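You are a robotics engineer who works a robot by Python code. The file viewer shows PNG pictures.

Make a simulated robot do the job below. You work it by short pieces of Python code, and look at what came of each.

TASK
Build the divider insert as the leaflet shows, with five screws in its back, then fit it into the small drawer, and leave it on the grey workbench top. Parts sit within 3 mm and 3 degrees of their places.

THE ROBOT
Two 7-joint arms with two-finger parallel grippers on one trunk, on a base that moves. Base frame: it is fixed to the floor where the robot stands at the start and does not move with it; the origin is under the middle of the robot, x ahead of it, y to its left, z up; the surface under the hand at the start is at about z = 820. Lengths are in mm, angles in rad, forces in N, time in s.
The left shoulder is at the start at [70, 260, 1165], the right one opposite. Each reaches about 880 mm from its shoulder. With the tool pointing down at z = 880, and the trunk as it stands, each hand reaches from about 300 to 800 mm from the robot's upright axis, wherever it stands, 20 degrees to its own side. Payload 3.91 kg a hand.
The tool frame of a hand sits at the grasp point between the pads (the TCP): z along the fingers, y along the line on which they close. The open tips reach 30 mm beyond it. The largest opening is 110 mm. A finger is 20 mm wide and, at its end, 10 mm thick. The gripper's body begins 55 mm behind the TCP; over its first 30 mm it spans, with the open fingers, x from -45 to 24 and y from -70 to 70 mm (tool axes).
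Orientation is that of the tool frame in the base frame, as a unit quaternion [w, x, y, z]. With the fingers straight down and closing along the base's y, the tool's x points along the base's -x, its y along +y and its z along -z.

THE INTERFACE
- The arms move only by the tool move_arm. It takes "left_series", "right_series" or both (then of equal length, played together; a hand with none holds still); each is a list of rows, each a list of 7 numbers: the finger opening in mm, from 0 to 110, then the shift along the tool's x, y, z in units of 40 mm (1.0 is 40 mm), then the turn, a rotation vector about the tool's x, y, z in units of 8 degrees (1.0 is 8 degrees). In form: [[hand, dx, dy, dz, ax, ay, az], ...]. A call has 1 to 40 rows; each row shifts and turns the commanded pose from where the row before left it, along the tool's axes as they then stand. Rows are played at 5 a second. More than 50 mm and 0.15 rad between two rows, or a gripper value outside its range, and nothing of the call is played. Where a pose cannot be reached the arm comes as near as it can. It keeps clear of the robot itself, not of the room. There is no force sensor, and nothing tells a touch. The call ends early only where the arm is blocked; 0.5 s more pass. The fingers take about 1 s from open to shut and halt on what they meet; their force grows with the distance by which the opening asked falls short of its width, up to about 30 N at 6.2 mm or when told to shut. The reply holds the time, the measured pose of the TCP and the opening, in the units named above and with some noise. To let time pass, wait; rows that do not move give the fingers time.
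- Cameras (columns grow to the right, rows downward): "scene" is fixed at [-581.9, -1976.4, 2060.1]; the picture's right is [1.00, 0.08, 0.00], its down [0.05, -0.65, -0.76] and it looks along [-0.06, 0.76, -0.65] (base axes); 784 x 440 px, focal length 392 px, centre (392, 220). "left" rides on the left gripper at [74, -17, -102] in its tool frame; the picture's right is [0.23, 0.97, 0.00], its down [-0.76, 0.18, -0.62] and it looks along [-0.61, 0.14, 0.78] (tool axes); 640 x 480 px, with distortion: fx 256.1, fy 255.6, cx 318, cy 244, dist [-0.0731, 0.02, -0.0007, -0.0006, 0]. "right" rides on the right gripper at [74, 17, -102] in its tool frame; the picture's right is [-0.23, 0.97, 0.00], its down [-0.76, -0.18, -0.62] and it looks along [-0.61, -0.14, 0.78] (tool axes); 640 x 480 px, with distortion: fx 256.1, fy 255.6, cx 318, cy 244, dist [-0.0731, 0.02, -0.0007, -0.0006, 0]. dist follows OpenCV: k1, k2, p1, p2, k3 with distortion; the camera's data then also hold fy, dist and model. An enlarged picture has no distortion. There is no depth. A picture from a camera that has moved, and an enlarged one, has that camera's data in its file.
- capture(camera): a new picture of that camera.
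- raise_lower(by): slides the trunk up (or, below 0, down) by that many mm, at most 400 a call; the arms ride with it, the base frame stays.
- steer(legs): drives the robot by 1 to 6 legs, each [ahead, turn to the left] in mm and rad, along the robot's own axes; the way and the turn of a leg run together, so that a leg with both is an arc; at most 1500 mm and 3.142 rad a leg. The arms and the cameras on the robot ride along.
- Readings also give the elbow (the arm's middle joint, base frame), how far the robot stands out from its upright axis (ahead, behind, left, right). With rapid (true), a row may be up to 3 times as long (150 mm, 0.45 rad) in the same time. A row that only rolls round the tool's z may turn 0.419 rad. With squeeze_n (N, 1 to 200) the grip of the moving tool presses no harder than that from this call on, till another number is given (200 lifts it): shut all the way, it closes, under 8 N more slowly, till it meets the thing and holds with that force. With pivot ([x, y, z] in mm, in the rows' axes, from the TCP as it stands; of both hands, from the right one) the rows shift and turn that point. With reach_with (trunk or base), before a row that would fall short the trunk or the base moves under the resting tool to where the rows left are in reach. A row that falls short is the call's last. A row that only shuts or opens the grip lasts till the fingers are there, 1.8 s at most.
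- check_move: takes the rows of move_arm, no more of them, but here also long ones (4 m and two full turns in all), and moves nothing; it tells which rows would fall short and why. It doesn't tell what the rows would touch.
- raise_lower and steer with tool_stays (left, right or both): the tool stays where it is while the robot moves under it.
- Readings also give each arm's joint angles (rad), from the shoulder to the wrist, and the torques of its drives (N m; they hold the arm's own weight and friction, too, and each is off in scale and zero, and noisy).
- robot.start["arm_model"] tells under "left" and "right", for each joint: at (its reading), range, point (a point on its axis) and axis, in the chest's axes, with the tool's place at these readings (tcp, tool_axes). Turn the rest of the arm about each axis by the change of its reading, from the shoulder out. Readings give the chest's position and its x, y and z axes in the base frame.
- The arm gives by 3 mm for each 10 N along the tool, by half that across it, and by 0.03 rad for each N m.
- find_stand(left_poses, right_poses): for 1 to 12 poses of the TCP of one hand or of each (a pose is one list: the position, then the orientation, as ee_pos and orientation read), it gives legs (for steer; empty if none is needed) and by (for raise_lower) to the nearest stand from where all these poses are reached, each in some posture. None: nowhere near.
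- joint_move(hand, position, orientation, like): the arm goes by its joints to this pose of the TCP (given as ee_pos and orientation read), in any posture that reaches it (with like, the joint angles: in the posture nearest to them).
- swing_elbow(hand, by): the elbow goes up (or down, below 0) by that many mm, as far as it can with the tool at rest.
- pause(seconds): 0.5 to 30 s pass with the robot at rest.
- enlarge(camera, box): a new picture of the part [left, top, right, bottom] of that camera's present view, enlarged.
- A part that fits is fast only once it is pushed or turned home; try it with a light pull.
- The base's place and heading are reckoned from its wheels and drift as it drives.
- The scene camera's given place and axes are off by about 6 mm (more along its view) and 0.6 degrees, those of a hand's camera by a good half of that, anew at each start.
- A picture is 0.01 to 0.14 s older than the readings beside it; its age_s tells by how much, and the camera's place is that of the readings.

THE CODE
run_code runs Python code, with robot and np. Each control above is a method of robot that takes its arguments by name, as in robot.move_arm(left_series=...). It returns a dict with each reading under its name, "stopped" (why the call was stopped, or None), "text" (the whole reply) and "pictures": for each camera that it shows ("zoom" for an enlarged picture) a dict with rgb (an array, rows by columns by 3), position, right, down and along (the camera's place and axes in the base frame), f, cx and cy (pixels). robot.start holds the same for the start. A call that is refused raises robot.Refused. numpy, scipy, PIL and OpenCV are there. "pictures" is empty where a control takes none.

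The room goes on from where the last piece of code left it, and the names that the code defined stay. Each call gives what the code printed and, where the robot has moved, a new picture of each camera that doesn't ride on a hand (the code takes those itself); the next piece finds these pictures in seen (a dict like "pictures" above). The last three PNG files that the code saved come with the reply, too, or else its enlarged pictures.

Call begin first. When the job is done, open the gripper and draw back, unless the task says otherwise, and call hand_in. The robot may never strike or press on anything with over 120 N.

Request:
begin()

```text
The code runs in /workdir/runs/start0.
clock: 0.0
left_ee_pos: [550.6, 336.0, 1149.2]
left_orientation: [0.0, 0.0, 1.0, 0.0]
left_width: 110.0
left_joint angles: [2.379, 0.515, -2.25, 1.457, -1.459, 0.698, 2.309]
left_joint torques: [23.34, -3.76, 6.45, -2.63, 0.02, 0.03, -0.1]
left_elbow: [318.8, 425.8, 1399.7]
right_ee_pos: [575.8, -146.7, 1177.9]
right_orientation: [0.0, 0.0, 1.0, 0.0]
right_width: 109.9
right_joint angles: [2.323, 0.098, -2.147, 1.199, -1.459, 0.86, 2.494]
right_joint torques: [14.31, 0.5, 3.54, -5.84, 0.1, 0.03, 0.19]
right_elbow: [356.9, -271.3, 1413.3]
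trunk travel left (down, up): [-675.0, 265.0]
robot x, y, heading: [3.0, -0.2, -0.002]
stands out: [630.0, 284.0, 510.0, 353.0]
chest position: [-0.0, 0.3, 1165.0]
chest axes: [[1.0, 0.0, -0.0002], [0.0, 1.0, -0.0001], [0.0002, 0.0001, 1.0]]
at 0 s; pictures: scene
```

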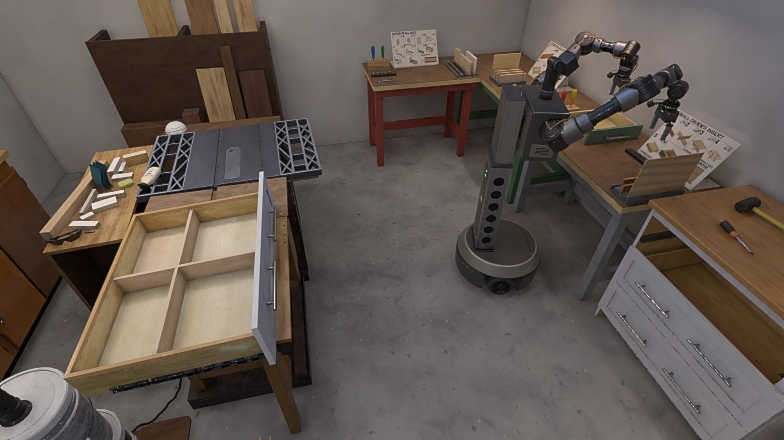

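```python
from PIL import Image
import json
print(robot.start.keys())
print(robot.start['arm_model'])
def save(p,name):
    Image.fromarray(p['rgb']).save(name)
r=robot.capture(camera='left'); print(r.keys(), r['pictures'].keys()); L=r['pictures']['left']; save(L,'l.png')
print({k:v for k,v in L.items() if k!='rgb'})
r=robot.capture(camera='right'); R=r['pictures']['right']; save(R,'r.png')
r=robot.enlarge(camera='scene',box=[540,60,784,240]); save(r['pictures']['zoom'],'z.png')
print({k:(v if k!='rgb' else v.shape) for k,v in r['pictures']['zoom'].items()})
```

```text
dict_keys(['stopped', 'text', 'clock', 'left_ee_pos', 'left_orientation', 'left_width', 'left_joint angles', 'left_joint torques', 'left_elbow', 'right_ee_pos', 'right_orientation', 'right_width', 'right_joint angles', 'right_joint torques', 'right_elbow', 'trunk travel left (down, up)', 'robot x, y, heading', 'stands out', 'chest position', 'chest axes', 'pictures', 'arm_model'])
{'left': {'at': [2.37871, 0.5147, -2.25043, 1.45665, -1.45997, 0.69848, 2.30942], 'range': [[-1.15192, 2.96706], [-0.40143, 2.56563], [-2.56563, 2.56563], [0.03491, 2.51327], [-1.46608, 1.46608], [-2.00713, 2.00713], [-3.00197, 3.00197]], 'point': [[69.8, 187.7, 0.1], [69.8, 260.0, 0.1], [138.0, 315.9, 71.6], [319.6, 425.3, 233.4], [517.2, 299.8, 233.7], [550.8, 336.7, 174.3], [550.8, 336.7, 119.3]], 'axis': [[0.0, -1.0, -0.0001], [-0.723, -0.0001, 0.6908], [-0.6013, -0.4923, -0.6294], [0.3486, 0.5471, -0.761], [-0.5155, -0.5662, -0.6432], [-0.7394, 0.6733, -0.0001], [-0.0002, 0.0, 1.0]], 'slides': [False, False, False, False, False, False, False], 'tcp': [550.9, 336.7, -15.7], 'tool_axes': [[-1.0, 0.0, -0.0002], [0.0, 1.0, 0.0], [0.0002, 0.0, -1.0]]}, 'right': {'at': [2.32303, 0.09861, -2.14763, 1.19991, -1.45997, 0.85975, 2.49355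], 'range': [[-1.15192, 2.96706], [-0.40143, 2.56563], [-2.56563, 2.56563], [0.03491, 2.51327], [-1.46608, 1.46608], [-2.00713, 2.00713], [-3.00197, 3.00197]], 'point': [[69.8, -187.9, 0.1], [69.8, -260.3, 0.1], [152.2, -271.4, 77.3], [358.1, -271.7, 246.8], [529.0, -111.7, 253.6], [575.8, -147.2, 203.0], [575.8, -147.2, 148.0]], 'axis': [[0.0, -1.0, -0.0001], [0.6834, 0.0001, -0.73], [0.7265, -0.0985, 0.6801], [-0.5337, 0.5426, 0.6486], [0.5202, -0.3941, 0.7577], [0.6036, 0.7973, 0.0003], [0.0002, 0.0002, -1.0]], 'slides': [False, False, False, False, False, False, False], 'tcp': [575.8, -147.1, 13.0], 'tool_axes': [[-1.0, 0.0, -0.0002], [0.0, 1.0, 0.0002], [0.0002, 0.0002, -1.0]]}}
dict_keys(['stopped', 'text', 'taken', 'pictures']) dict_keys(['left'])
{'position': array([ 478.7,  318.6, 1251.7]), 'right': array([-2.268e-01,  9.739e-01,  7.000e-04]), 'down': array([0.7625, 0.1772, 0.6222]), 'along': array([ 0.6058,  0.1416, -0.7829]), 'f': 256.1, 'cx': 318.0, 'cy': 244.0, 'fy': 255.6, 'dist': array([-0.0731,  0.02  , -0.0007, -0.0006,  0.    ]), 'model': 'radial', 'age_s': 0.043}
{'position': array([ -581.9, -1976.4,  2060.1]), 'right': array([0.9969, 0.0788, 0.    ]), 'down': array([ 0.0512, -0.6478, -0.7601]), 'along': array([-0.0599,  0.7577, -0.6498]), 'f': 957.4, 'cx': -174.2, 'cy': 391.1, 'age_s': 0.067, 'rgb': (440, 784, 3)}
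at 0 s; pictures: l.png, r.png, z.png
```

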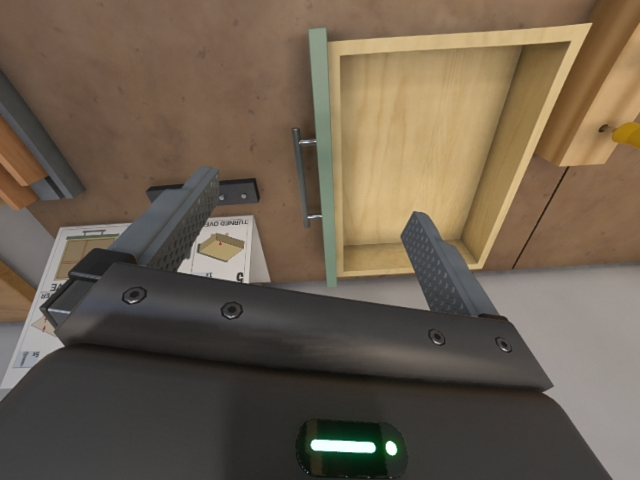

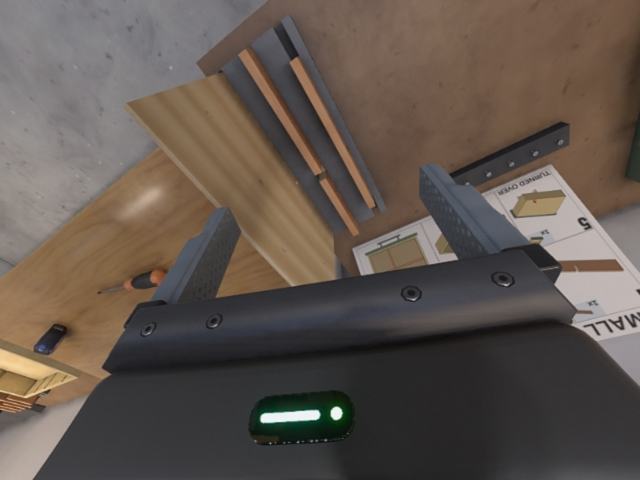

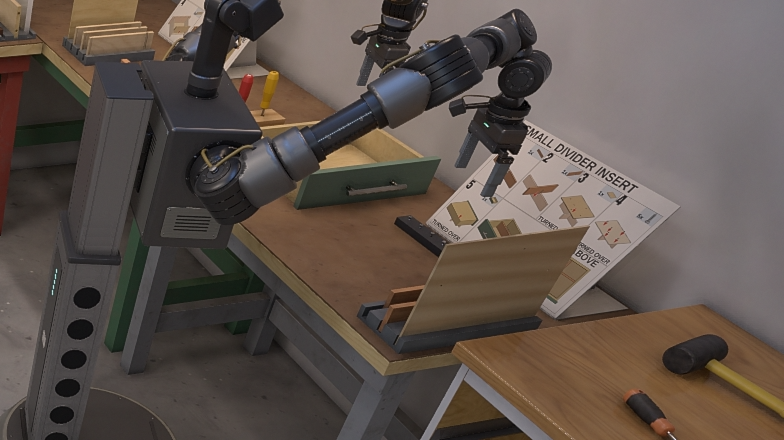

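```python
r=robot.enlarge(camera='scene',box=[630,100,750,190]); save(r['pictures']['zoom'],'z.png')
r=robot.enlarge(camera='scene',box=[540,70,660,160]); save(r['pictures']['zoom'],'z2.png')
r=robot.enlarge(camera='scene',box=[350,20,560,110]); save(r['pictures']['zoom'],'z3.png')
print(robot.start['text'])
```

```text
clock: 0.0
left_ee_pos: [550.6, 336.0, 1149.2]
left_orientation: [0.0, 0.0, 1.0, 0.0]
left_width: 110.0
left_joint angles: [2.379, 0.515, -2.25, 1.457, -1.459, 0.698, 2.309]
left_joint torques: [23.34, -3.76, 6.45, -2.63, 0.02, 0.03, -0.1]
left_elbow: [318.8, 425.8, 1399.7]
right_ee_pos: [575.8, -146.7, 1177.9]
right_orientation: [0.0, 0.0, 1.0, 0.0]
right_width: 109.9
right_joint angles: [2.323, 0.098, -2.147, 1.199, -1.459, 0.86, 2.494]
right_joint torques: [14.31, 0.5, 3.54, -5.84, 0.1, 0.03, 0.19]
right_elbow: [356.9, -271.3, 1413.3]
trunk travel left (down, up): [-675.0, 265.0]
robot x, y, heading: [3.0, -0.2, -0.002]
stands out: [630.0, 284.0, 510.0, 353.0]
chest position: [-0.0, 0.3, 1165.0]
chest axes: [[1.0, 0.0, -0.0002], [0.0, 1.0, -0.0001], [0.0002, 0.0001, 1.0]]
at 0 s; pictures: z.png, z2.png, z3.png
```

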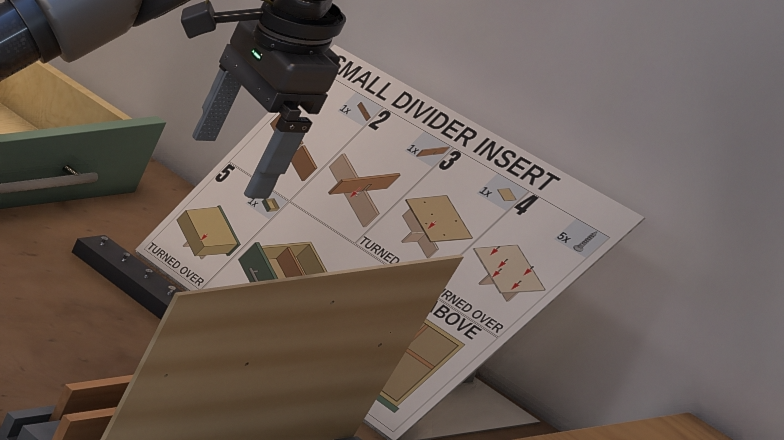

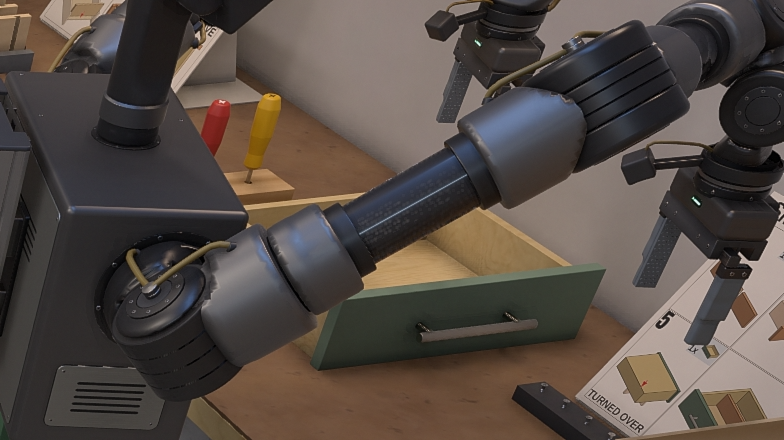

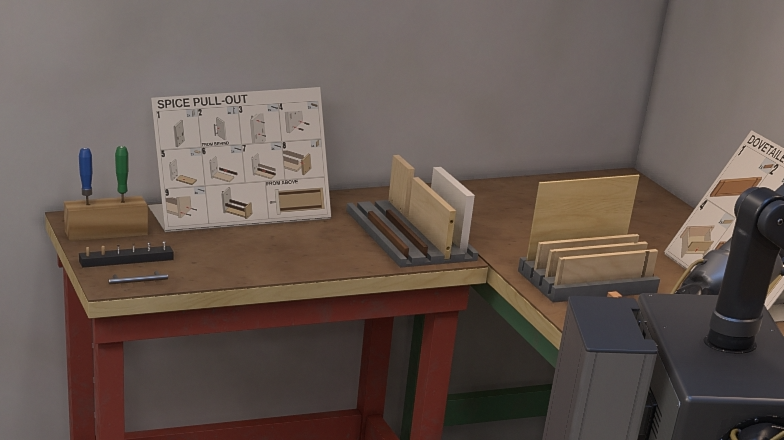

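```python
import cv2, time
from scipy.spatial.transform import Rotation as Rot, Slerp
np.set_printoptions(precision=3,suppress=True,linewidth=160)
S={'last':robot.start}
def q2R(q): return Rot.from_quat([q[1],q[2],q[3],q[0]]).as_matrix()
def R2q(R):
    q=Rot.from_matrix(R).as_quat(); return [float(q[3]),float(q[0]),float(q[1]),float(q[2])]
def upd(r):
    if 'left_ee_pos' in r: S['last']=r
    if r.get('stopped'): print('STOPPED:',r['stopped'])
    return r
def pose(h):
    r=S['last']; return np.array(r[h+'_ee_pos'],float), q2R(r[h+'_orientation'])
G={'left':110.,'right':110.}
def Rz(d): return Rot.from_euler('z',d,degrees=True).as_matrix()
def Ry(d): return Rot.from_euler('y',d,degrees=True).as_matrix()
def Rx(d): return Rot.from_euler('x',d,degrees=True).as_matrix()
RD=np.diag([-1.,1,-1])
def rows_between(p0,R0,p1,R1,g,step=30,astep=0.12,n=None):
    rv=Rot.from_matrix(R0.T@R1).as_rotvec()
    if n is None: n=int(max(1,np.ceil(np.linalg.norm(p1-p0)/step),np.ceil(np.linalg.norm(rv)/astep)))
    rows=[];R=R0.copy();dR=Rot.from_rotvec(rv/n).as_matrix()
    for i in range(n):
        d=R.T@((p1-p0)/n)
        rows.append([float(g)]+list(map(float,d/40))+list(map(float,np.degrees(rv/n)/8)))
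        R=R@dR
    return rows
def show(h):
    p,R=pose(h); r=S['last']
    print(h,'p',p,'x',R[:,0],'z',R[:,2],'w',r[h+'_width'],'q',r[h+'_joint angles'],'t',r['clock'])
def goto(h,p=None,R=None,g=None,step=30,astep=0.12,quiet=False,**kw):
    p0,R0=pose(h)
    p=p0 if p is None else np.array(p,float); R=R0 if R is None else R
    if g is not None: G[h]=g
    rows=rows_between(p0,R0,p,R,G[h],step,astep)
    for i in range(0,len(rows),40):
        r=upd(robot.move_arm(**{h+'_series':rows[i:i+40]},**kw))
        if r['stopped']: break
    if not quiet:
        p1,R1=pose(h); show(h); print('  err',p1-p,np.degrees(Rot.from_matrix(R1@R.T).as_rotvec()))
    return r
def chk(h,p,R):
    p0,R0=pose(h)
    rows=rows_between(p0,R0,np.array(p,float),R,G[h],40,0.14)
    r=robot.check_move(**{h+'_series':rows}); print(r['text']); return r
def cap(h,name=None,flip=False):
    P=robot.capture(camera=h)['pictures'][h]
    if name: Image.fromarray(P['rgb'][::-1,::-1] if flip else P['rgb']).save(name)
    return P
def zoom(h,box,name=None,flip=False):
    P=robot.enlarge(camera=h,box=[int(b) for b in box])['pictures']['zoom']
    if name: Image.fromarray(P['rgb'][::-1,::-1] if flip else P['rgb']).save(name)
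    return P
def ray(P,u,v):
    if 'dist' in P and P['dist'] is not None:
        K=np.array([[P['f'],0,P['cx']],[0,P.get('fy',P['f']),P['cy']],[0,0,1]])
        x,y=cv2.undistortPointsIter(np.array([[[u,v]]],float),K,np.array(P['dist'],float),None,None,(3,50,1e-9))[0,0]
    else: x,y=(u-P['cx'])/P['f'],(v-P['cy'])/P.get('fy',P['f'])
    d=x*np.array(P['right'])+y*np.array(P['down'])+np.array(P['along'])
    return np.array(P['position'],float),d/np.linalg.norm(d)
def atz(P,u,v,z):
    o,d=ray(P,u,v); return o+d*(z-o[2])/d[2]
def proj(P,X):
    X=np.atleast_2d(X)-np.array(P['position']); z=X@P['along']; x=X@P['right']/z; y=X@P['down']/z
    if 'dist' in P and P['dist'] is not None:
        k1,k2,p1,p2,k3=P['dist']; r2=x*x+y*y; f=1+k1*r2+k2*r2*r2+k3*r2**3
        x,y=x*f+2*p1*x*y+p2*(r2+2*x*x), y*f+p1*(r2+2*y*y)+2*p2*x*y
    return np.c_[P['cx']+P['f']*x,P['cy']+P.get('fy',P['f'])*y]
def tri(obs):
    A=np.zeros((3,3));b=np.zeros(3);rs=[ray(*o) for o in obs]
    for o,d in rs:
        M=np.eye(3)-np.outer(d,d);A+=M;b+=M@o
    X=np.linalg.solve(A,b)
    return X,[round(float(np.linalg.norm(np.cross(X-o,d))),2) for o,d in rs]
for n,(u,v) in dict(drawerA=(340,55),drawerB=(570,42),drawerC=(345,275),screwstrip=(250,190),edge=(450,275)).items(): print(n,atz(L,u,v,820),atz(L,u,v,900))
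for n,(u,v) in dict(rack=(290,20),rack2=(385,210),corner=(200,65),strip=(568,130),leaf=(555,168),leaf2=(352,248),bk=(127,104)).items(): print(n,atz(R,u,v,820))
chk('right',[520,-80,1200],Ry(-45)@RD)
```

```text
drawerA [479.147 350.451 820.   ] [479.064 344.548 900.   ]
drawerB [386.843 655.145 820.   ] [403.865 592.778 900.   ]
drawerC [890.463 481.014 820.   ] [814.158 450.916 900.   ]
screwstrip [716.452 244.744 820.   ] [672.394 258.43  900.   ]
edge [834.28  732.461 820.   ] [768.386 655.767 900.   ]
rack [ 463.184 -161.085  820.   ]
rack2 [802.147 -57.125 820.   ]
corner [ 481.58  -308.434  820.   ]
strip [707.643 275.935 820.   ]
leaf [779.338 276.516 820.   ]
leaf2 [ 888.346 -139.256  820.   ]
bk [ 499.729 -453.237  820.   ]
right hand would fall short: row 4, 5, 6 (row 4: joint 5, 7 at its end (1 is at the shoulder); short by 11.0 mm and 0.105 rad; another posture of the arm reaches the last pose; with reach_with the robot looks for a place from which the rows are in reach)
at 0 s; pictures: scene
```

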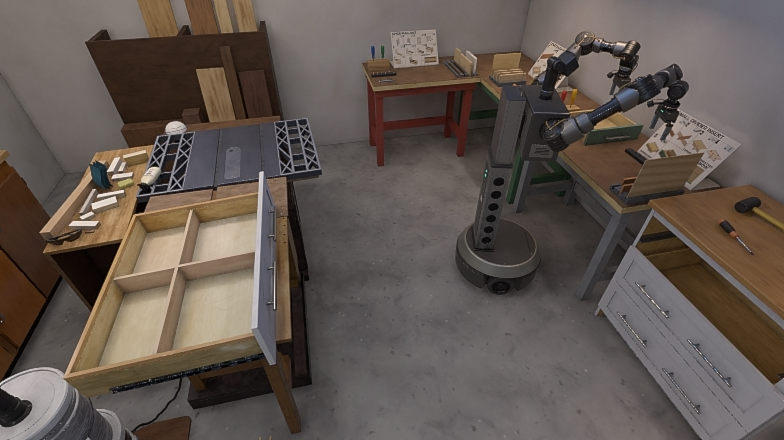

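```python
from scipy.optimize import least_squares
AM=robot.start['arm_model']
def rotm(a,t):
    a=np.asarray(a,float);a=a/np.linalg.norm(a);K=np.array([[0,-a[2],a[1]],[a[2],0,-a[0]],[-a[1],a[0],0]])
    return np.eye(3)+np.sin(t)*K+(1-np.cos(t))*K@K
def chest():
    r=S['last']; return np.array(r['chest position'],float),np.array(r['chest axes'],float).T
def fk(h,q,ch=None,full=False):
    m=AM[h];Rm=np.eye(3);t=np.zeros(3);pts=[];axs=[]
    for i in range(7):
        p=np.array(m['point'][i]);a=np.array(m['axis'][i])
        pts.append(Rm@p+t);axs.append(Rm@a)
        Ri=rotm(a,q[i]-m['at'][i]); t=t+Rm@(p-Ri@p); Rm=Rm@Ri
    c,C=ch if ch is not None else chest()
    P=c+C@(Rm@np.array(m['tcp'])+t);Rr=C@Rm@np.array(m['tool_axes']).T
    if full: return P,Rr,np.array([c+C@p for p in pts]),np.array([C@a for a in axs])
    return P,Rr
def ik1(h,p,R,q0,ch=None,marg=0.03,it=60):
    rg=np.array(AM[h]['range']);lo,hi=rg[:,0]+marg,rg[:,1]-marg;q=np.clip(np.array(q0,float),lo,hi)
    for k in range(it):
        P,Rr,pts,axs=fk(h,q,ch,True)
        e=np.r_[(p-P)/300,Rot.from_matrix(R@Rr.T).as_rotvec()]
        if np.linalg.norm(e)<1e-3: return q,0
        J=np.c_[np.cross(axs,P-pts)/300,axs].T
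        free=np.ones(7,bool)
        for _ in range(3):
            Jf=J*free;dq=Jf.T@np.linalg.solve(Jf@Jf.T+2e-3*np.eye(6),e)
            bad=((q<=lo+1e-9)&(dq<0))|((q>=hi-1e-9)&(dq>0))
            if not bad.any(): break
            free&=~bad
        s=np.abs(dq).max(); 
        if s>0.4: dq*=0.4/s
        q=np.clip(q+dq,lo,hi)
    return q,np.linalg.norm(e)
def margin(h,q):
    rg=np.array(AM[h]['range']);return np.minimum(q-rg[:,0],rg[:,1]-q)
def iks(h,p,R,n=30,ch=None,seed=0,pr=True):
    rng=np.random.default_rng(seed);rg=np.array(AM[h]['range']);out=[]
    for i in range(n):
        q,e=ik1(h,np.array(p,float),R,rng.uniform(rg[:,0],rg[:,1]) if i else S['last'][h+'_joint angles'],ch)
        if e==0: out.append(q)
    out.sort(key=lambda q:-margin(h,q).min())
    if pr:
        for q in out[:10]: print(np.round(q,2),'m',round(margin(h,q).min(),2),'elbow',fk(h,q,ch,True)[2][3].round(0))
    return out
print(fk('right',S['last']['right_joint angles']))
t=time.time();o=iks('right',[520,-80,1200],Ry(-45)@RD);print(time.time()-t)
print();o=iks('right',[550,0,950],RD)
print();o=iks('right',[550,0,950],Rz(180)@RD)
print();o=iks('right',[550,0,950],Rz(90)@RD)
print();o=iks('right',[550,0,950],Rz(-90)@RD)
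```

```text
(array([ 575.972, -146.187, 1178.089]), array([[-1.   , -0.001,  0.001],
       [-0.001,  1.   ,  0.001],
       [-0.001,  0.001, -1.   ]]))
[ 2.39  0.21 -1.72  2.05 -1.43 -0.04 -2.88] m 0.03 elbow [ 331. -309. 1436.]
1.4048571586608887

[ 1.79 -0.05 -1.78  1.28 -1.42  0.27  2.91] m 0.04 elbow [ 439. -210. 1239.]
[ 1.85 -0.06 -1.9   1.32 -1.3   0.36  2.96] m 0.04 elbow [ 434. -206. 1260.]
[ 2.13 -0.21 -2.44  1.47 -0.61  0.63 -2.97] m 0.04 elbow [ 393. -162. 1339.]
[ 1.78 -0.05 -1.76  1.28 -1.44  0.26  2.9 ] m 0.03 elbow [ 439. -210. 1237.]
[ 2.12 -0.2  -2.44  1.47 -0.62  0.63 -2.97] m 0.03 elbow [ 394. -163. 1338.]
[ 2.12 -0.2  -2.44  1.47 -0.62  0.63 -2.97] m 0.03 elbow [ 394. -163. 1338.]
[ 2.12 -0.21 -2.44  1.47 -0.62  0.63 -2.97] m 0.03 elbow [ 394. -163. 1338.]

[ 2.14 -0.22 -2.48  1.47 -0.56  0.64  0.2 ] m 0.09 elbow [ 390. -158. 1342.]
[ 1.78 -0.05 -1.76  1.28 -1.44  0.26 -0.24] m 0.03 elbow [ 439. -210. 1237.]
[ 2.17 -0.25 -2.54  1.48 -0.47  0.65  0.25] m 0.03 elbow [ 384. -150. 1347.]

[ 1.93 -0.09 -2.05  1.37 -1.14  0.45  1.47] m 0.31 elbow [ 425. -199. 1284.]
[ 2.01 -0.13 -2.2   1.41 -0.94  0.54  1.57] m 0.28 elbow [ 414. -188. 1308.]
[ 2.16 -0.24 -2.53  1.48 -0.48  0.65  1.81] m 0.04 elbow [ 385. -151. 1346.]

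[ 1.79 -0.05 -1.79  1.29 -1.41  0.28 -1.8 ] m 0.06 elbow [ 438. -209. 1242.]
[ 1.78 -0.05 -1.76  1.28 -1.44  0.26 -1.81] m 0.03 elbow [ 439. -210. 1237.]
[ 1.78 -0.05 -1.76  1.28 -1.44  0.26 -1.81] m 0.03 elbow [ 439. -210. 1237.]
at 0 s; pictures: none, as the robot has not moved
```

```python
RN=np.diag([1.,-1,-1])
goto('right',[560,-120,1180],Rz(90)@RD,astep=0.14)
```

```text
right p [ 560.3 -121.1 1180.2] x [ 0.003 -1.    -0.001] z [-0.004  0.001 -1.   ] w 109.9 q [2.445, 0.045, -2.323, 1.356, -1.115, 0.995, 1.197] t 2.9
  err [ 0.3 -1.1  0.2] [0.081 0.243 0.162]
at 3 s; pictures: scene
```

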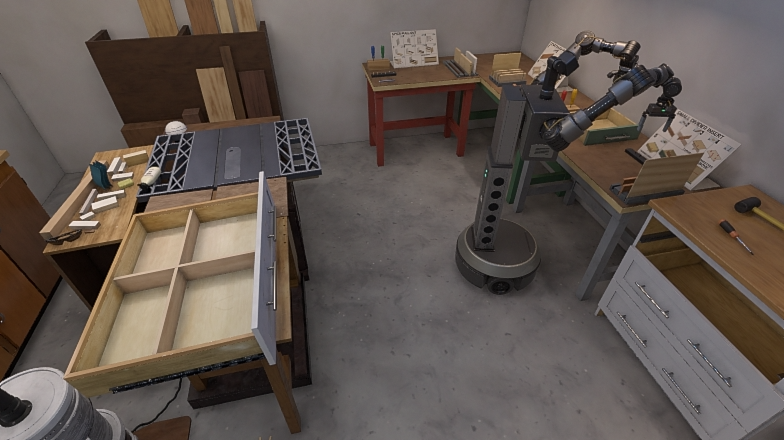

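```python
goto('right',[560,-120,1180],Rz(195)@RD,astep=0.14)
Rv=Rz(15)@Ry(-70)@RN
chk('right',[620,0,1100],Rv)
o=iks('right',[620,0,1100],Rv)
```

```text
right p [ 559.5 -118.8 1180.9] x [0.967 0.256 0.002] z [ 0.002  0.    -1.   ] w 109.9 q [2.447, 0.045, -2.314, 1.36, -1.121, 0.988, -0.627] t 6.3
  err [-0.5  1.2  0.9] [ 0.015 -0.114 -0.182]
every row is in reach
[ 2.19  0.01 -2.16  1.95 -0.91 -0.84  0.08] m 0.41 elbow [ 389. -239. 1371.]
[ 0.87 -0.11 -0.41  1.94 -1.03 -1.58 -1.85] m 0.29 elbow [ 374. -205.  944.]
[ 1.94  0.14 -1.81  1.92 -1.19 -0.94 -0.09] m 0.28 elbow [ 426. -284. 1296.]
[ 2.3  -0.09 -2.33  1.96 -0.77 -0.79  0.18] m 0.24 elbow [ 364. -205. 1399.]
[ 1.76  0.18 -1.55  1.9  -1.37 -1.02 -0.2 ] m 0.09 elbow [ 442. -297. 1236.]
[ 1.15  0.08 -1.27  1.9   1.37 -1.61  2.95] m 0.05 elbow [ 420. -260. 1017.]
[ 0.88 -0.21 -0.28  1.9  -1.42 -1.61 -1.62] m 0.04 elbow [ 373. -172.  954.]
[ 1.16  0.07 -1.29  1.9   1.44 -1.62  2.91] m 0.03 elbow [ 422. -258. 1023.]
[ 0.88 -0.22 -0.27  1.9  -1.44 -1.62 -1.61] m 0.03 elbow [ 373. -171.  954.]
[ 1.01  0.09 -1.06  1.96  0.78 -1.56 -2.97] m 0.03 elbow [ 400. -268.  977.]
at 6 s; pictures: scene
```

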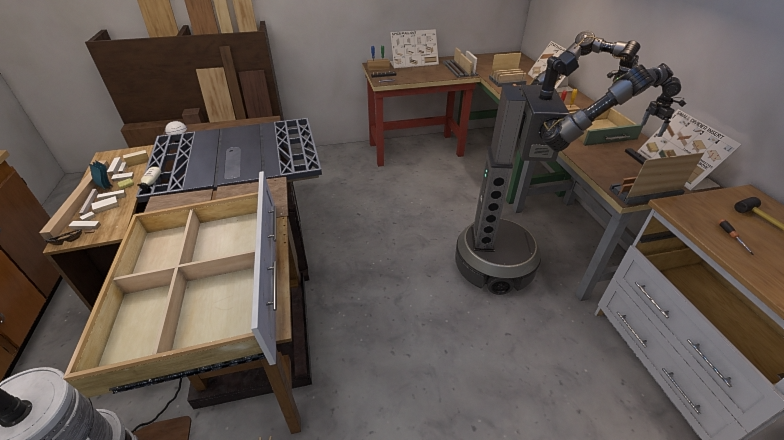

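```python
goto('right',[620,0,1100],Rv)
P1=cap('right','r.png')
```

```text
right p [ 619.7   -2.1 1097.5] x [0.327 0.09  0.941] z [ 0.908  0.247 -0.339] w 109.9 q [2.206, 0.003, -2.192, 1.951, -0.874, -0.836, 0.086] t 9.1
  err [-0.3 -2.1 -2.5] [-0.004 -0.202  0.27 ]
at 9 s; pictures: scene, r.png
```

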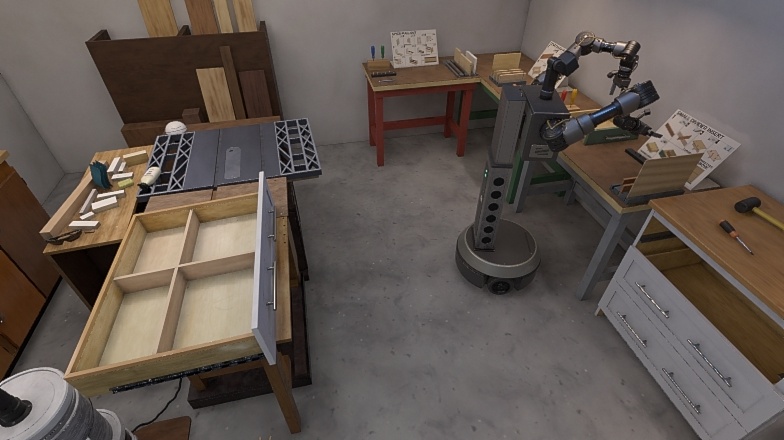

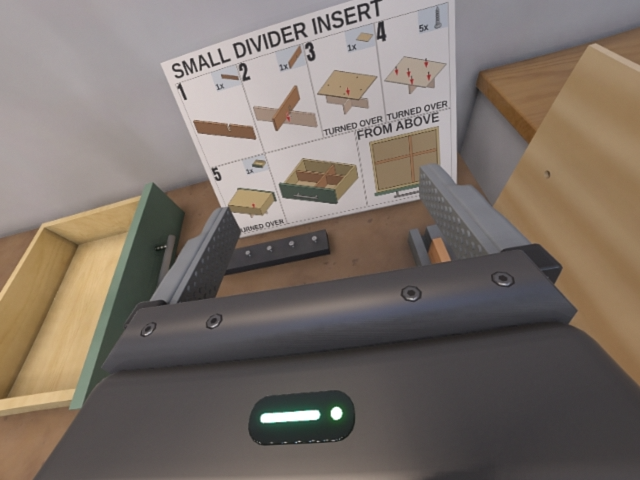

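```python
zoom('right',[170,35,330,165],'z1.png');zoom('right',[300,0,460,140],'z2.png');zoom('right',[200,110,460,245],'z3.png')
```

```text
at 9 s; pictures: z1.png, z2.png, z3.png
```

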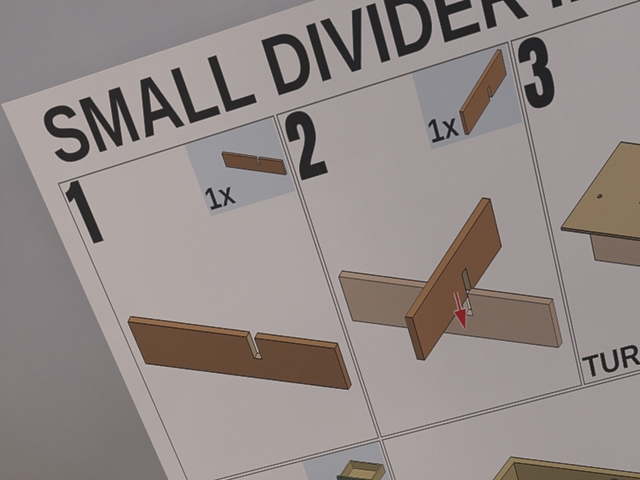

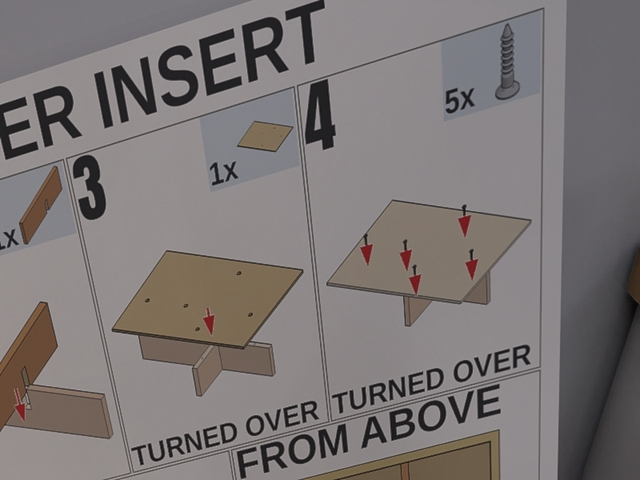

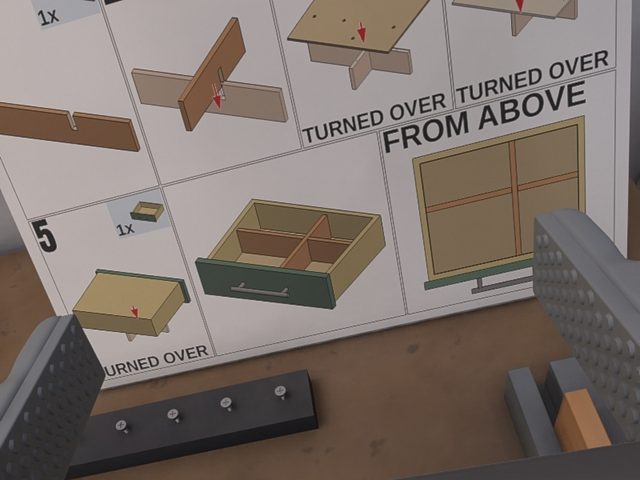

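```python
goto('right',[660,20,1060],Rz(15)@Ry(-68)@RN)
P2=cap('right','r.png')
```

```text
right p [ 660.4   20.7 1060.6] x [0.364 0.097 0.926] z [ 0.897  0.233 -0.377] w 109.9 q [2.068, -0.017, -2.187, 1.749, -0.771, -0.792, -0.108] t 10.0
  err [0.4 0.7 0.6] [-0.155  0.087 -0.408]
at 10 s; pictures: scene, r.png
```

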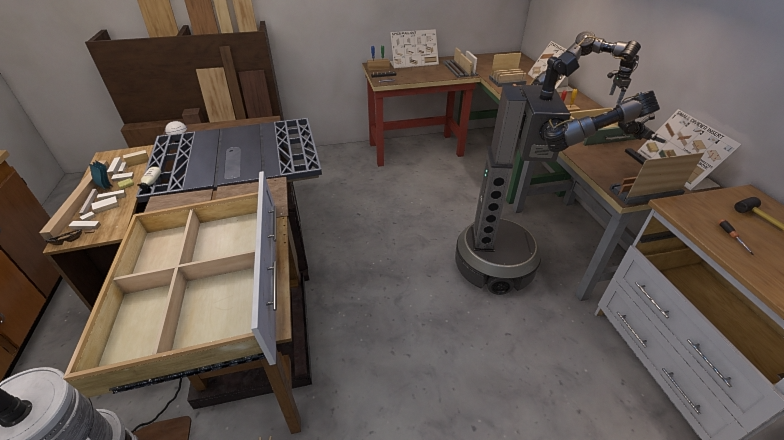

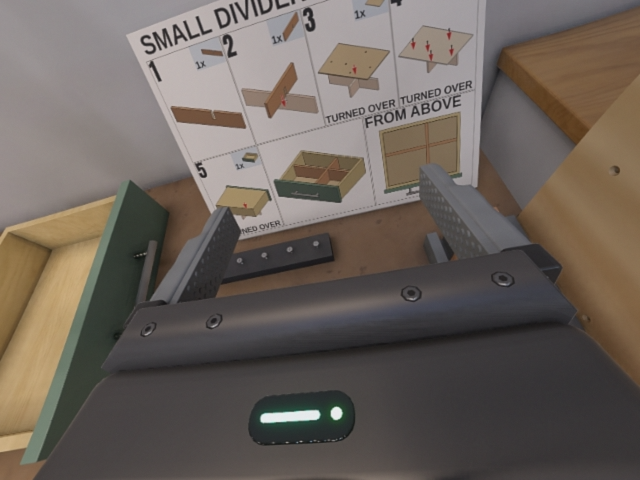

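```python
goto('right',[660,10,1070],Rz(15)@Ry(-60)@RN)
P3=cap('right','r.png')
```

```text
right p [ 661.2    9.3 1070.5] x [0.481 0.131 0.867] z [ 0.836  0.229 -0.499] w 109.9 q [2.108, 0.028, -2.149, 1.724, -0.78, -0.586, -0.168] t 10.8
  err [ 1.2 -0.7  0.5] [ 0.068 -0.054  0.298]
at 11 s; pictures: scene, r.png
```

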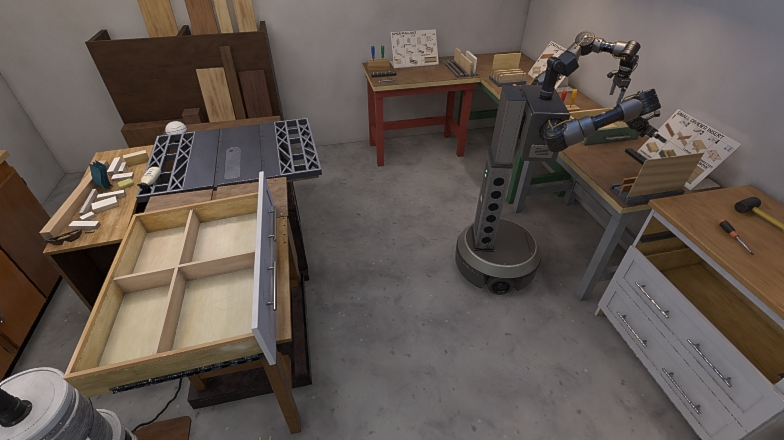

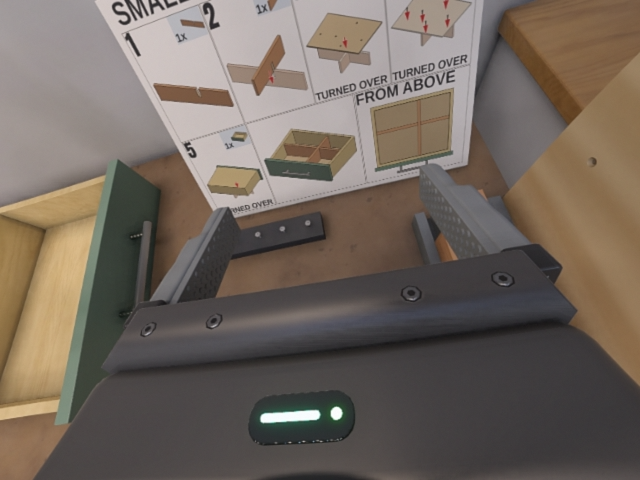

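```python
Za=zoom('right',[345,65,485,185],'z1.png');Zb=zoom('right',[255,105,370,200],'z2.png');Zc=zoom('right',[180,120,280,215],'z3.png')
```

```text
at 11 s; pictures: z1.png, z2.png, z3.png
```

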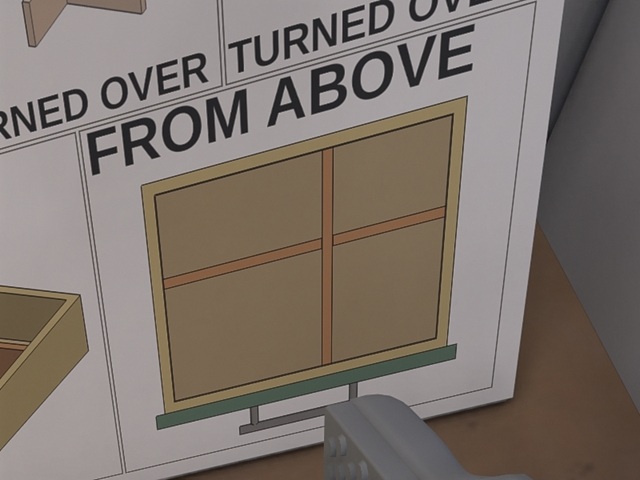

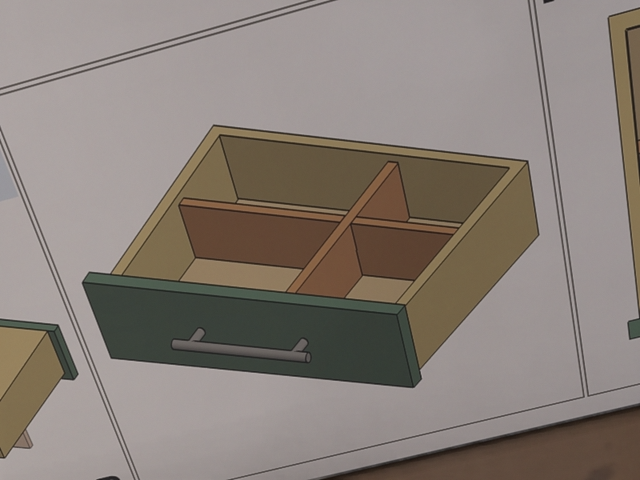

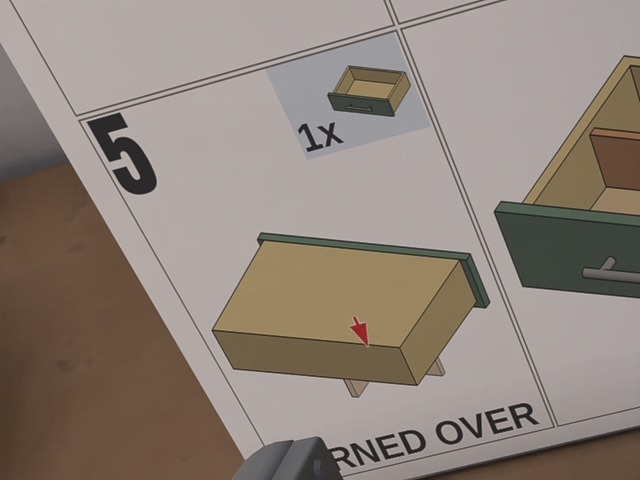

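```python
Zd=zoom('right',[215,15,325,105],'z1.png');Ze=zoom('right',[295,0,402,85],'z2.png');Zf=zoom('right',[140,50,250,130],'z3.png')
```

```text
at 11 s; pictures: z1.png, z2.png, z3.png
```

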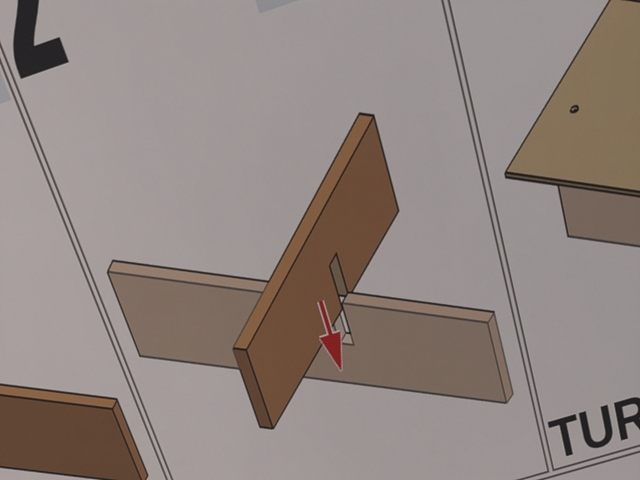

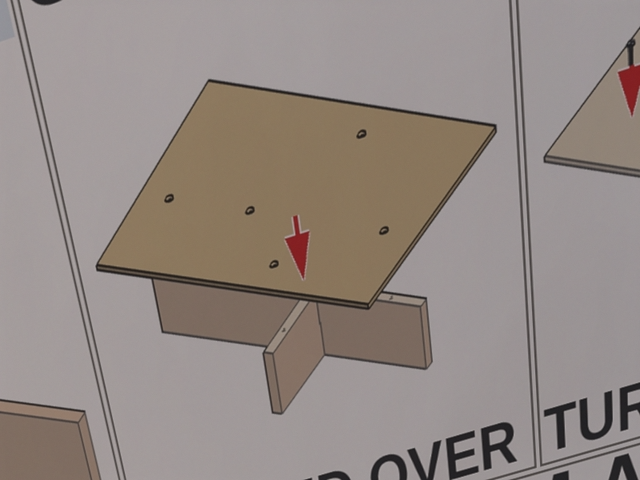

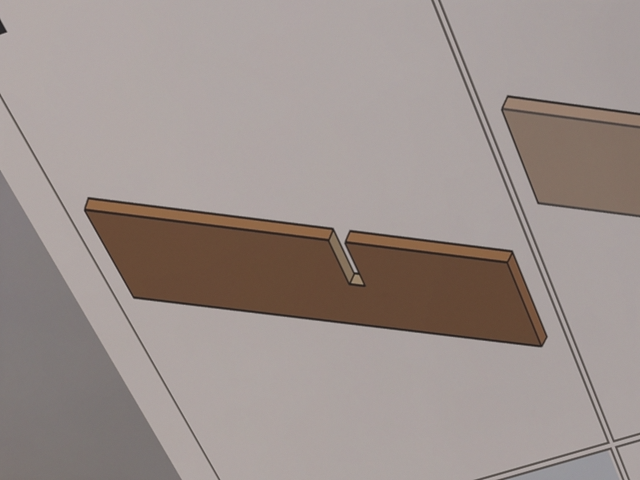

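```python
def H4(src): return cv2.getPerspectiveTransform(np.float32(src),np.float32([[0,0],[1,0],[1,1],[0,1]]))
def ap(H,p): 
    p=np.c_[np.atleast_2d(p),np.ones(len(np.atleast_2d(p)))]@H.T; return p[:,:2]/p[:,2:]
H=H4([[175,401],[437,339],[453,115],[156,195]])
print('top view',ap(H,[[327,364],[328,148],[164,283],[445,211]]))
H=H4([[97,265],[369,304],[496,126],[209,80]])
print('holes',ap(H,[[169,198],[250,210],[384,230],[274,264],[362,134]]))
for n,Z in dict(a=Za,b=Zb,c=Zc,d=Zd,e=Ze,f=Zf).items(): save(Z,'leaf_'+n+'.jpg')
# look at the rack from the left side
Rv2=Rz(-50)@Ry(-55)@RN
chk('right',[600,40,1080],Rv2)
```

```text
top view [[ 0.59   0.005]
 [ 0.59   1.003]
 [-0.     0.603]
 [ 0.996  0.604]]
holes [[0.102 0.401]
 [0.389 0.402]
 [0.875 0.402]
 [0.586 0.141]
 [0.589 0.861]]
right hand would fall short: row 6, 7, 8, 9 (row 6: the arm would meet the robot's body; short by 8.0 mm and 0.122 rad; the last pose is in reach with the trunk moved by 250.0 mm; with reach_with the robot looks for a place from which the rows are in reach)
at 11 s; pictures: scene
```

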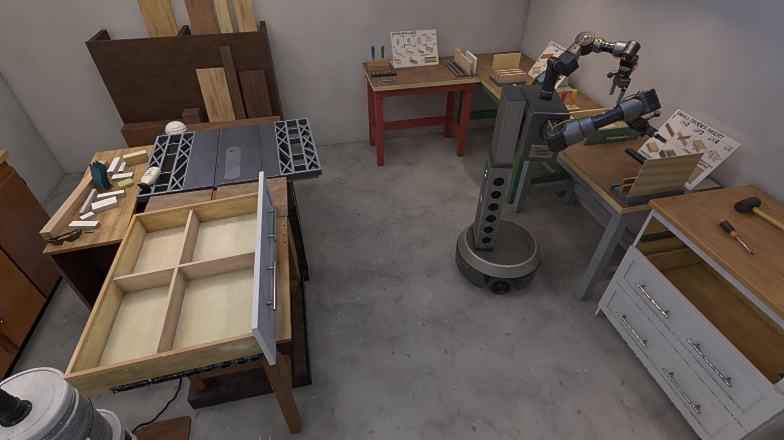

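```python
goto('right',[640,-60,1150],Rz(15)@Ry(-30)@RN)
P4=cap('right','r.png')
goto('left',[550,400,1150],Rz(-90)@RD,astep=0.14)
goto('left',[550,450,1150],Rz(-130)@RD,astep=0.14)
goto('left',[560,520,1130],Rz(70)@Ry(-50)@RN,astep=0.14)
P5=cap('left','l.png')
```

```text
right p [ 638.6  -58.5 1150.8] x [0.838 0.222 0.499] z [ 0.482  0.129 -0.867] w 109.9 q [2.304, 0.126, -2.093, 1.497, -0.962, 0.281, -0.391] t 12.2
  err [-1.4  1.5  0.8] [ 0.046  0.084 -0.115]
left p [ 551.6  401.5 1150.1] x [ 0.003  1.    -0.001] z [-0.001 -0.001 -1.   ] w 110.0 q [2.491, 0.508, -2.58, 1.435, -1.26, 0.819, 0.642] t 15.0
  err [1.6 1.5 0.1] [-0.081  0.081 -0.162]
left p [ 547.8  448.7 1150.9] x [0.639 0.77  0.001] z [-0.001  0.002 -1.   ] w 110.0 q [2.464, 0.565, -2.58, 1.319, -1.379, 0.794, -0.244] t 16.6
  err [-2.2 -1.3  0.9] [0.104 0.048 0.311]
left p [ 561.2  516.4 1128.9] x [0.243 0.637 0.731] z [ 0.266  0.681 -0.682] w 110.0 q [2.433, 0.555, -2.58, 1.728, -1.442, -0.087, 0.49] t 18.3
  err [ 1.2 -3.6 -1.1] [-2.875  0.844 -1.162]
at 18 s; pictures: scene, r.png, l.png
```

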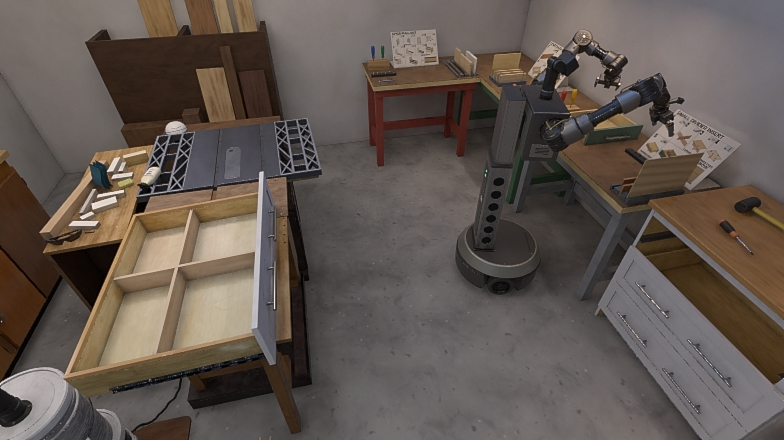

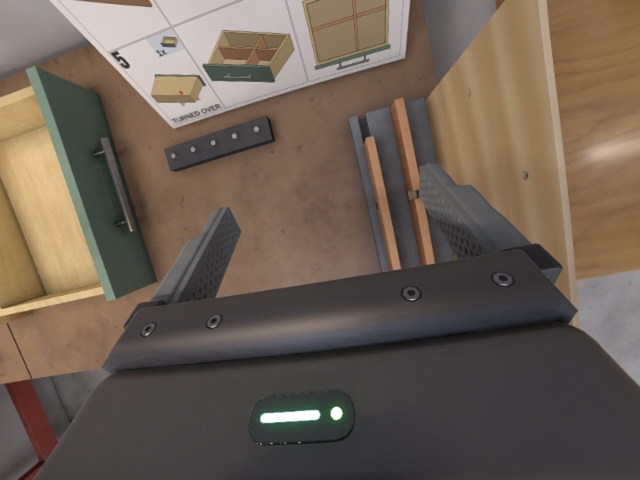

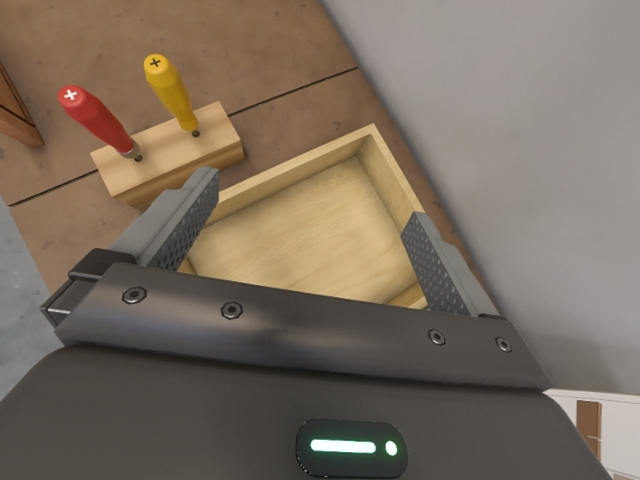

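```python
zoom('left',[45,70,165,170],'z1.png');zoom('left',[120,45,240,145],'z2.png');zoom('right',[160,100,280,185],'z3.png')
```

```text
at 18 s; pictures: z1.png, z2.png, z3.png
```

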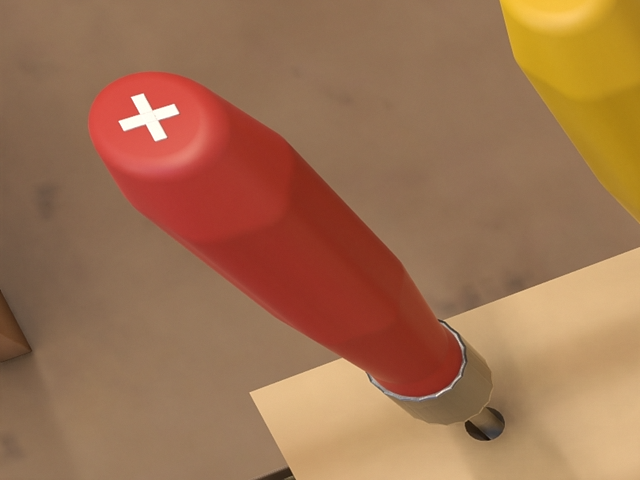

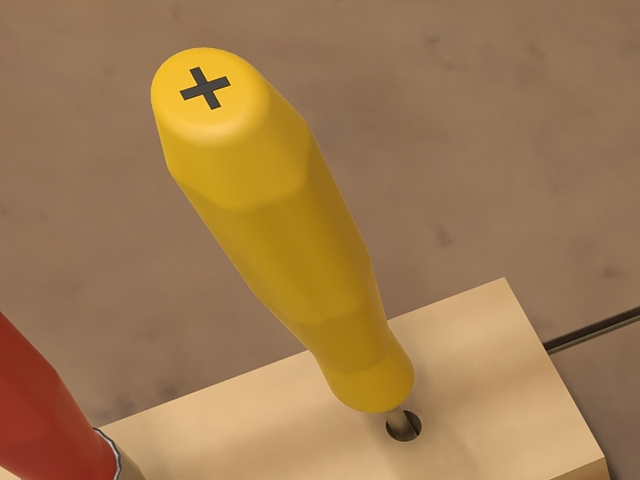

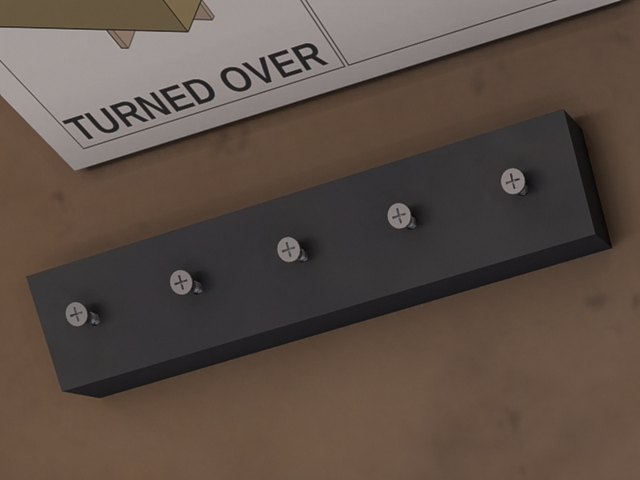

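```python
t=time.time()
for i in range(5):
    r=robot.capture(camera='right');P=r['pictures']['right'];print(P['position'],np.round(P['along'],4),P['age_s'])
print(time.time()-t, r['text'], r['taken'])
for i in range(4):
    r=upd(robot.pause(seconds=0.5));print(r['right_ee_pos'],r['right_orientation'],r['right_joint angles'],r['right_joint torques'],r['robot x, y, heading'],r['chest position'])
print(r['text'])
Zr=zoom('right',[340,85,460,225],'z1.png')
Zr2=zoom('right',[340,160,460,280],'z2.png')
```

```text
[ 655.6  -73.  1274.4] [-0.167  0.1   -0.981] 0.024
[ 655.6  -73.  1274.4] [-0.167  0.1   -0.981] 0.024
[ 655.6  -73.  1274.4] [-0.167  0.1   -0.981] 0.024
[ 655.6  -73.  1274.4] [-0.167  0.1   -0.981] 0.024
[ 655.6  -73.  1274.4] [-0.167  0.1   -0.981] 0.024
3.8521785736083984 taken 
[638.8, -59.0, 1150.4] [-0.033, 0.958, 0.125, 0.256] [2.302, 0.127, -2.093, 1.499, -0.96, 0.276, -0.387] [13.89, 1.46, 4.77, -6.43, 0.43, -0.47, 0.25] [3.0, -0.2, -0.002] [-0.2, -0.3, 1164.4]
[639.4, -59.9, 1149.9] [-0.033, 0.958, 0.125, 0.256] [2.302, 0.127, -2.093, 1.499, -0.96, 0.276, -0.387] [14.02, 1.19, 5.12, -6.67, 0.53, -0.46, 0.24] [3.0, -0.2, -0.002] [-0.3, -0.4, 1164.4]
[639.4, -59.9, 1150.0] [-0.033, 0.958, 0.125, 0.256] [2.302, 0.127, -2.093, 1.499, -0.96, 0.276, -0.387] [14.05, 1.37, 5.66, -6.3, 0.49, -0.42, 0.16] [3.0, -0.2, -0.002] [-0.3, -0.4, 1164.4]
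[639.3, -59.9, 1150.0] [-0.033, 0.958, 0.125, 0.256] [2.302, 0.127, -2.093, 1.499, -0.96, 0.276, -0.387] [13.87, 1.81, 5.21, -6.67, 0.48, -0.52, 0.14] [3.0, -0.2, -0.002] [-0.3, -0.4, 1164.4]
clock: 20.3
left_ee_pos: [561.0, 516.1, 1129.0]
left_orientation: [-0.224, 0.756, 0.518, 0.33]
left_width: 110.0
left_joint angles: [2.433, 0.553, -2.58, 1.726, -1.442, -0.087, 0.49]
left_joint torques: [21.89, -6.12, 6.35, -2.45, -0.83, -0.82, -0.03]
left_elbow: [305.0, 445.1, 1398.8]
right_ee_pos: [639.3, -59.9, 1150.0]
right_orientation: [-0.033, 0.958, 0.125, 0.256]
right_width: 109.9
right_joint angles: [2.302, 0.127, -2.093, 1.499, -0.96, 0.276, -0.387]
right_joint torques: [13.87, 1.81, 5.21, -6.67, 0.48, -0.52, 0.14]
right_elbow: [364.7, -280.6, 1408.8]
trunk travel left (down, up): [-675.0, 265.0]
robot x, y, heading: [3.0, -0.2, -0.002]
stands out: [678.0, 284.0, 566.0, 356.0]
chest position: [-0.3, -0.4, 1164.4]
chest axes: [[1.0, 0.0, -0.0002], [0.0, 1.0, -0.0001], [0.0002, 0.0001, 1.0]]
at 20 s; pictures: scene, z1.png, z2.png
```

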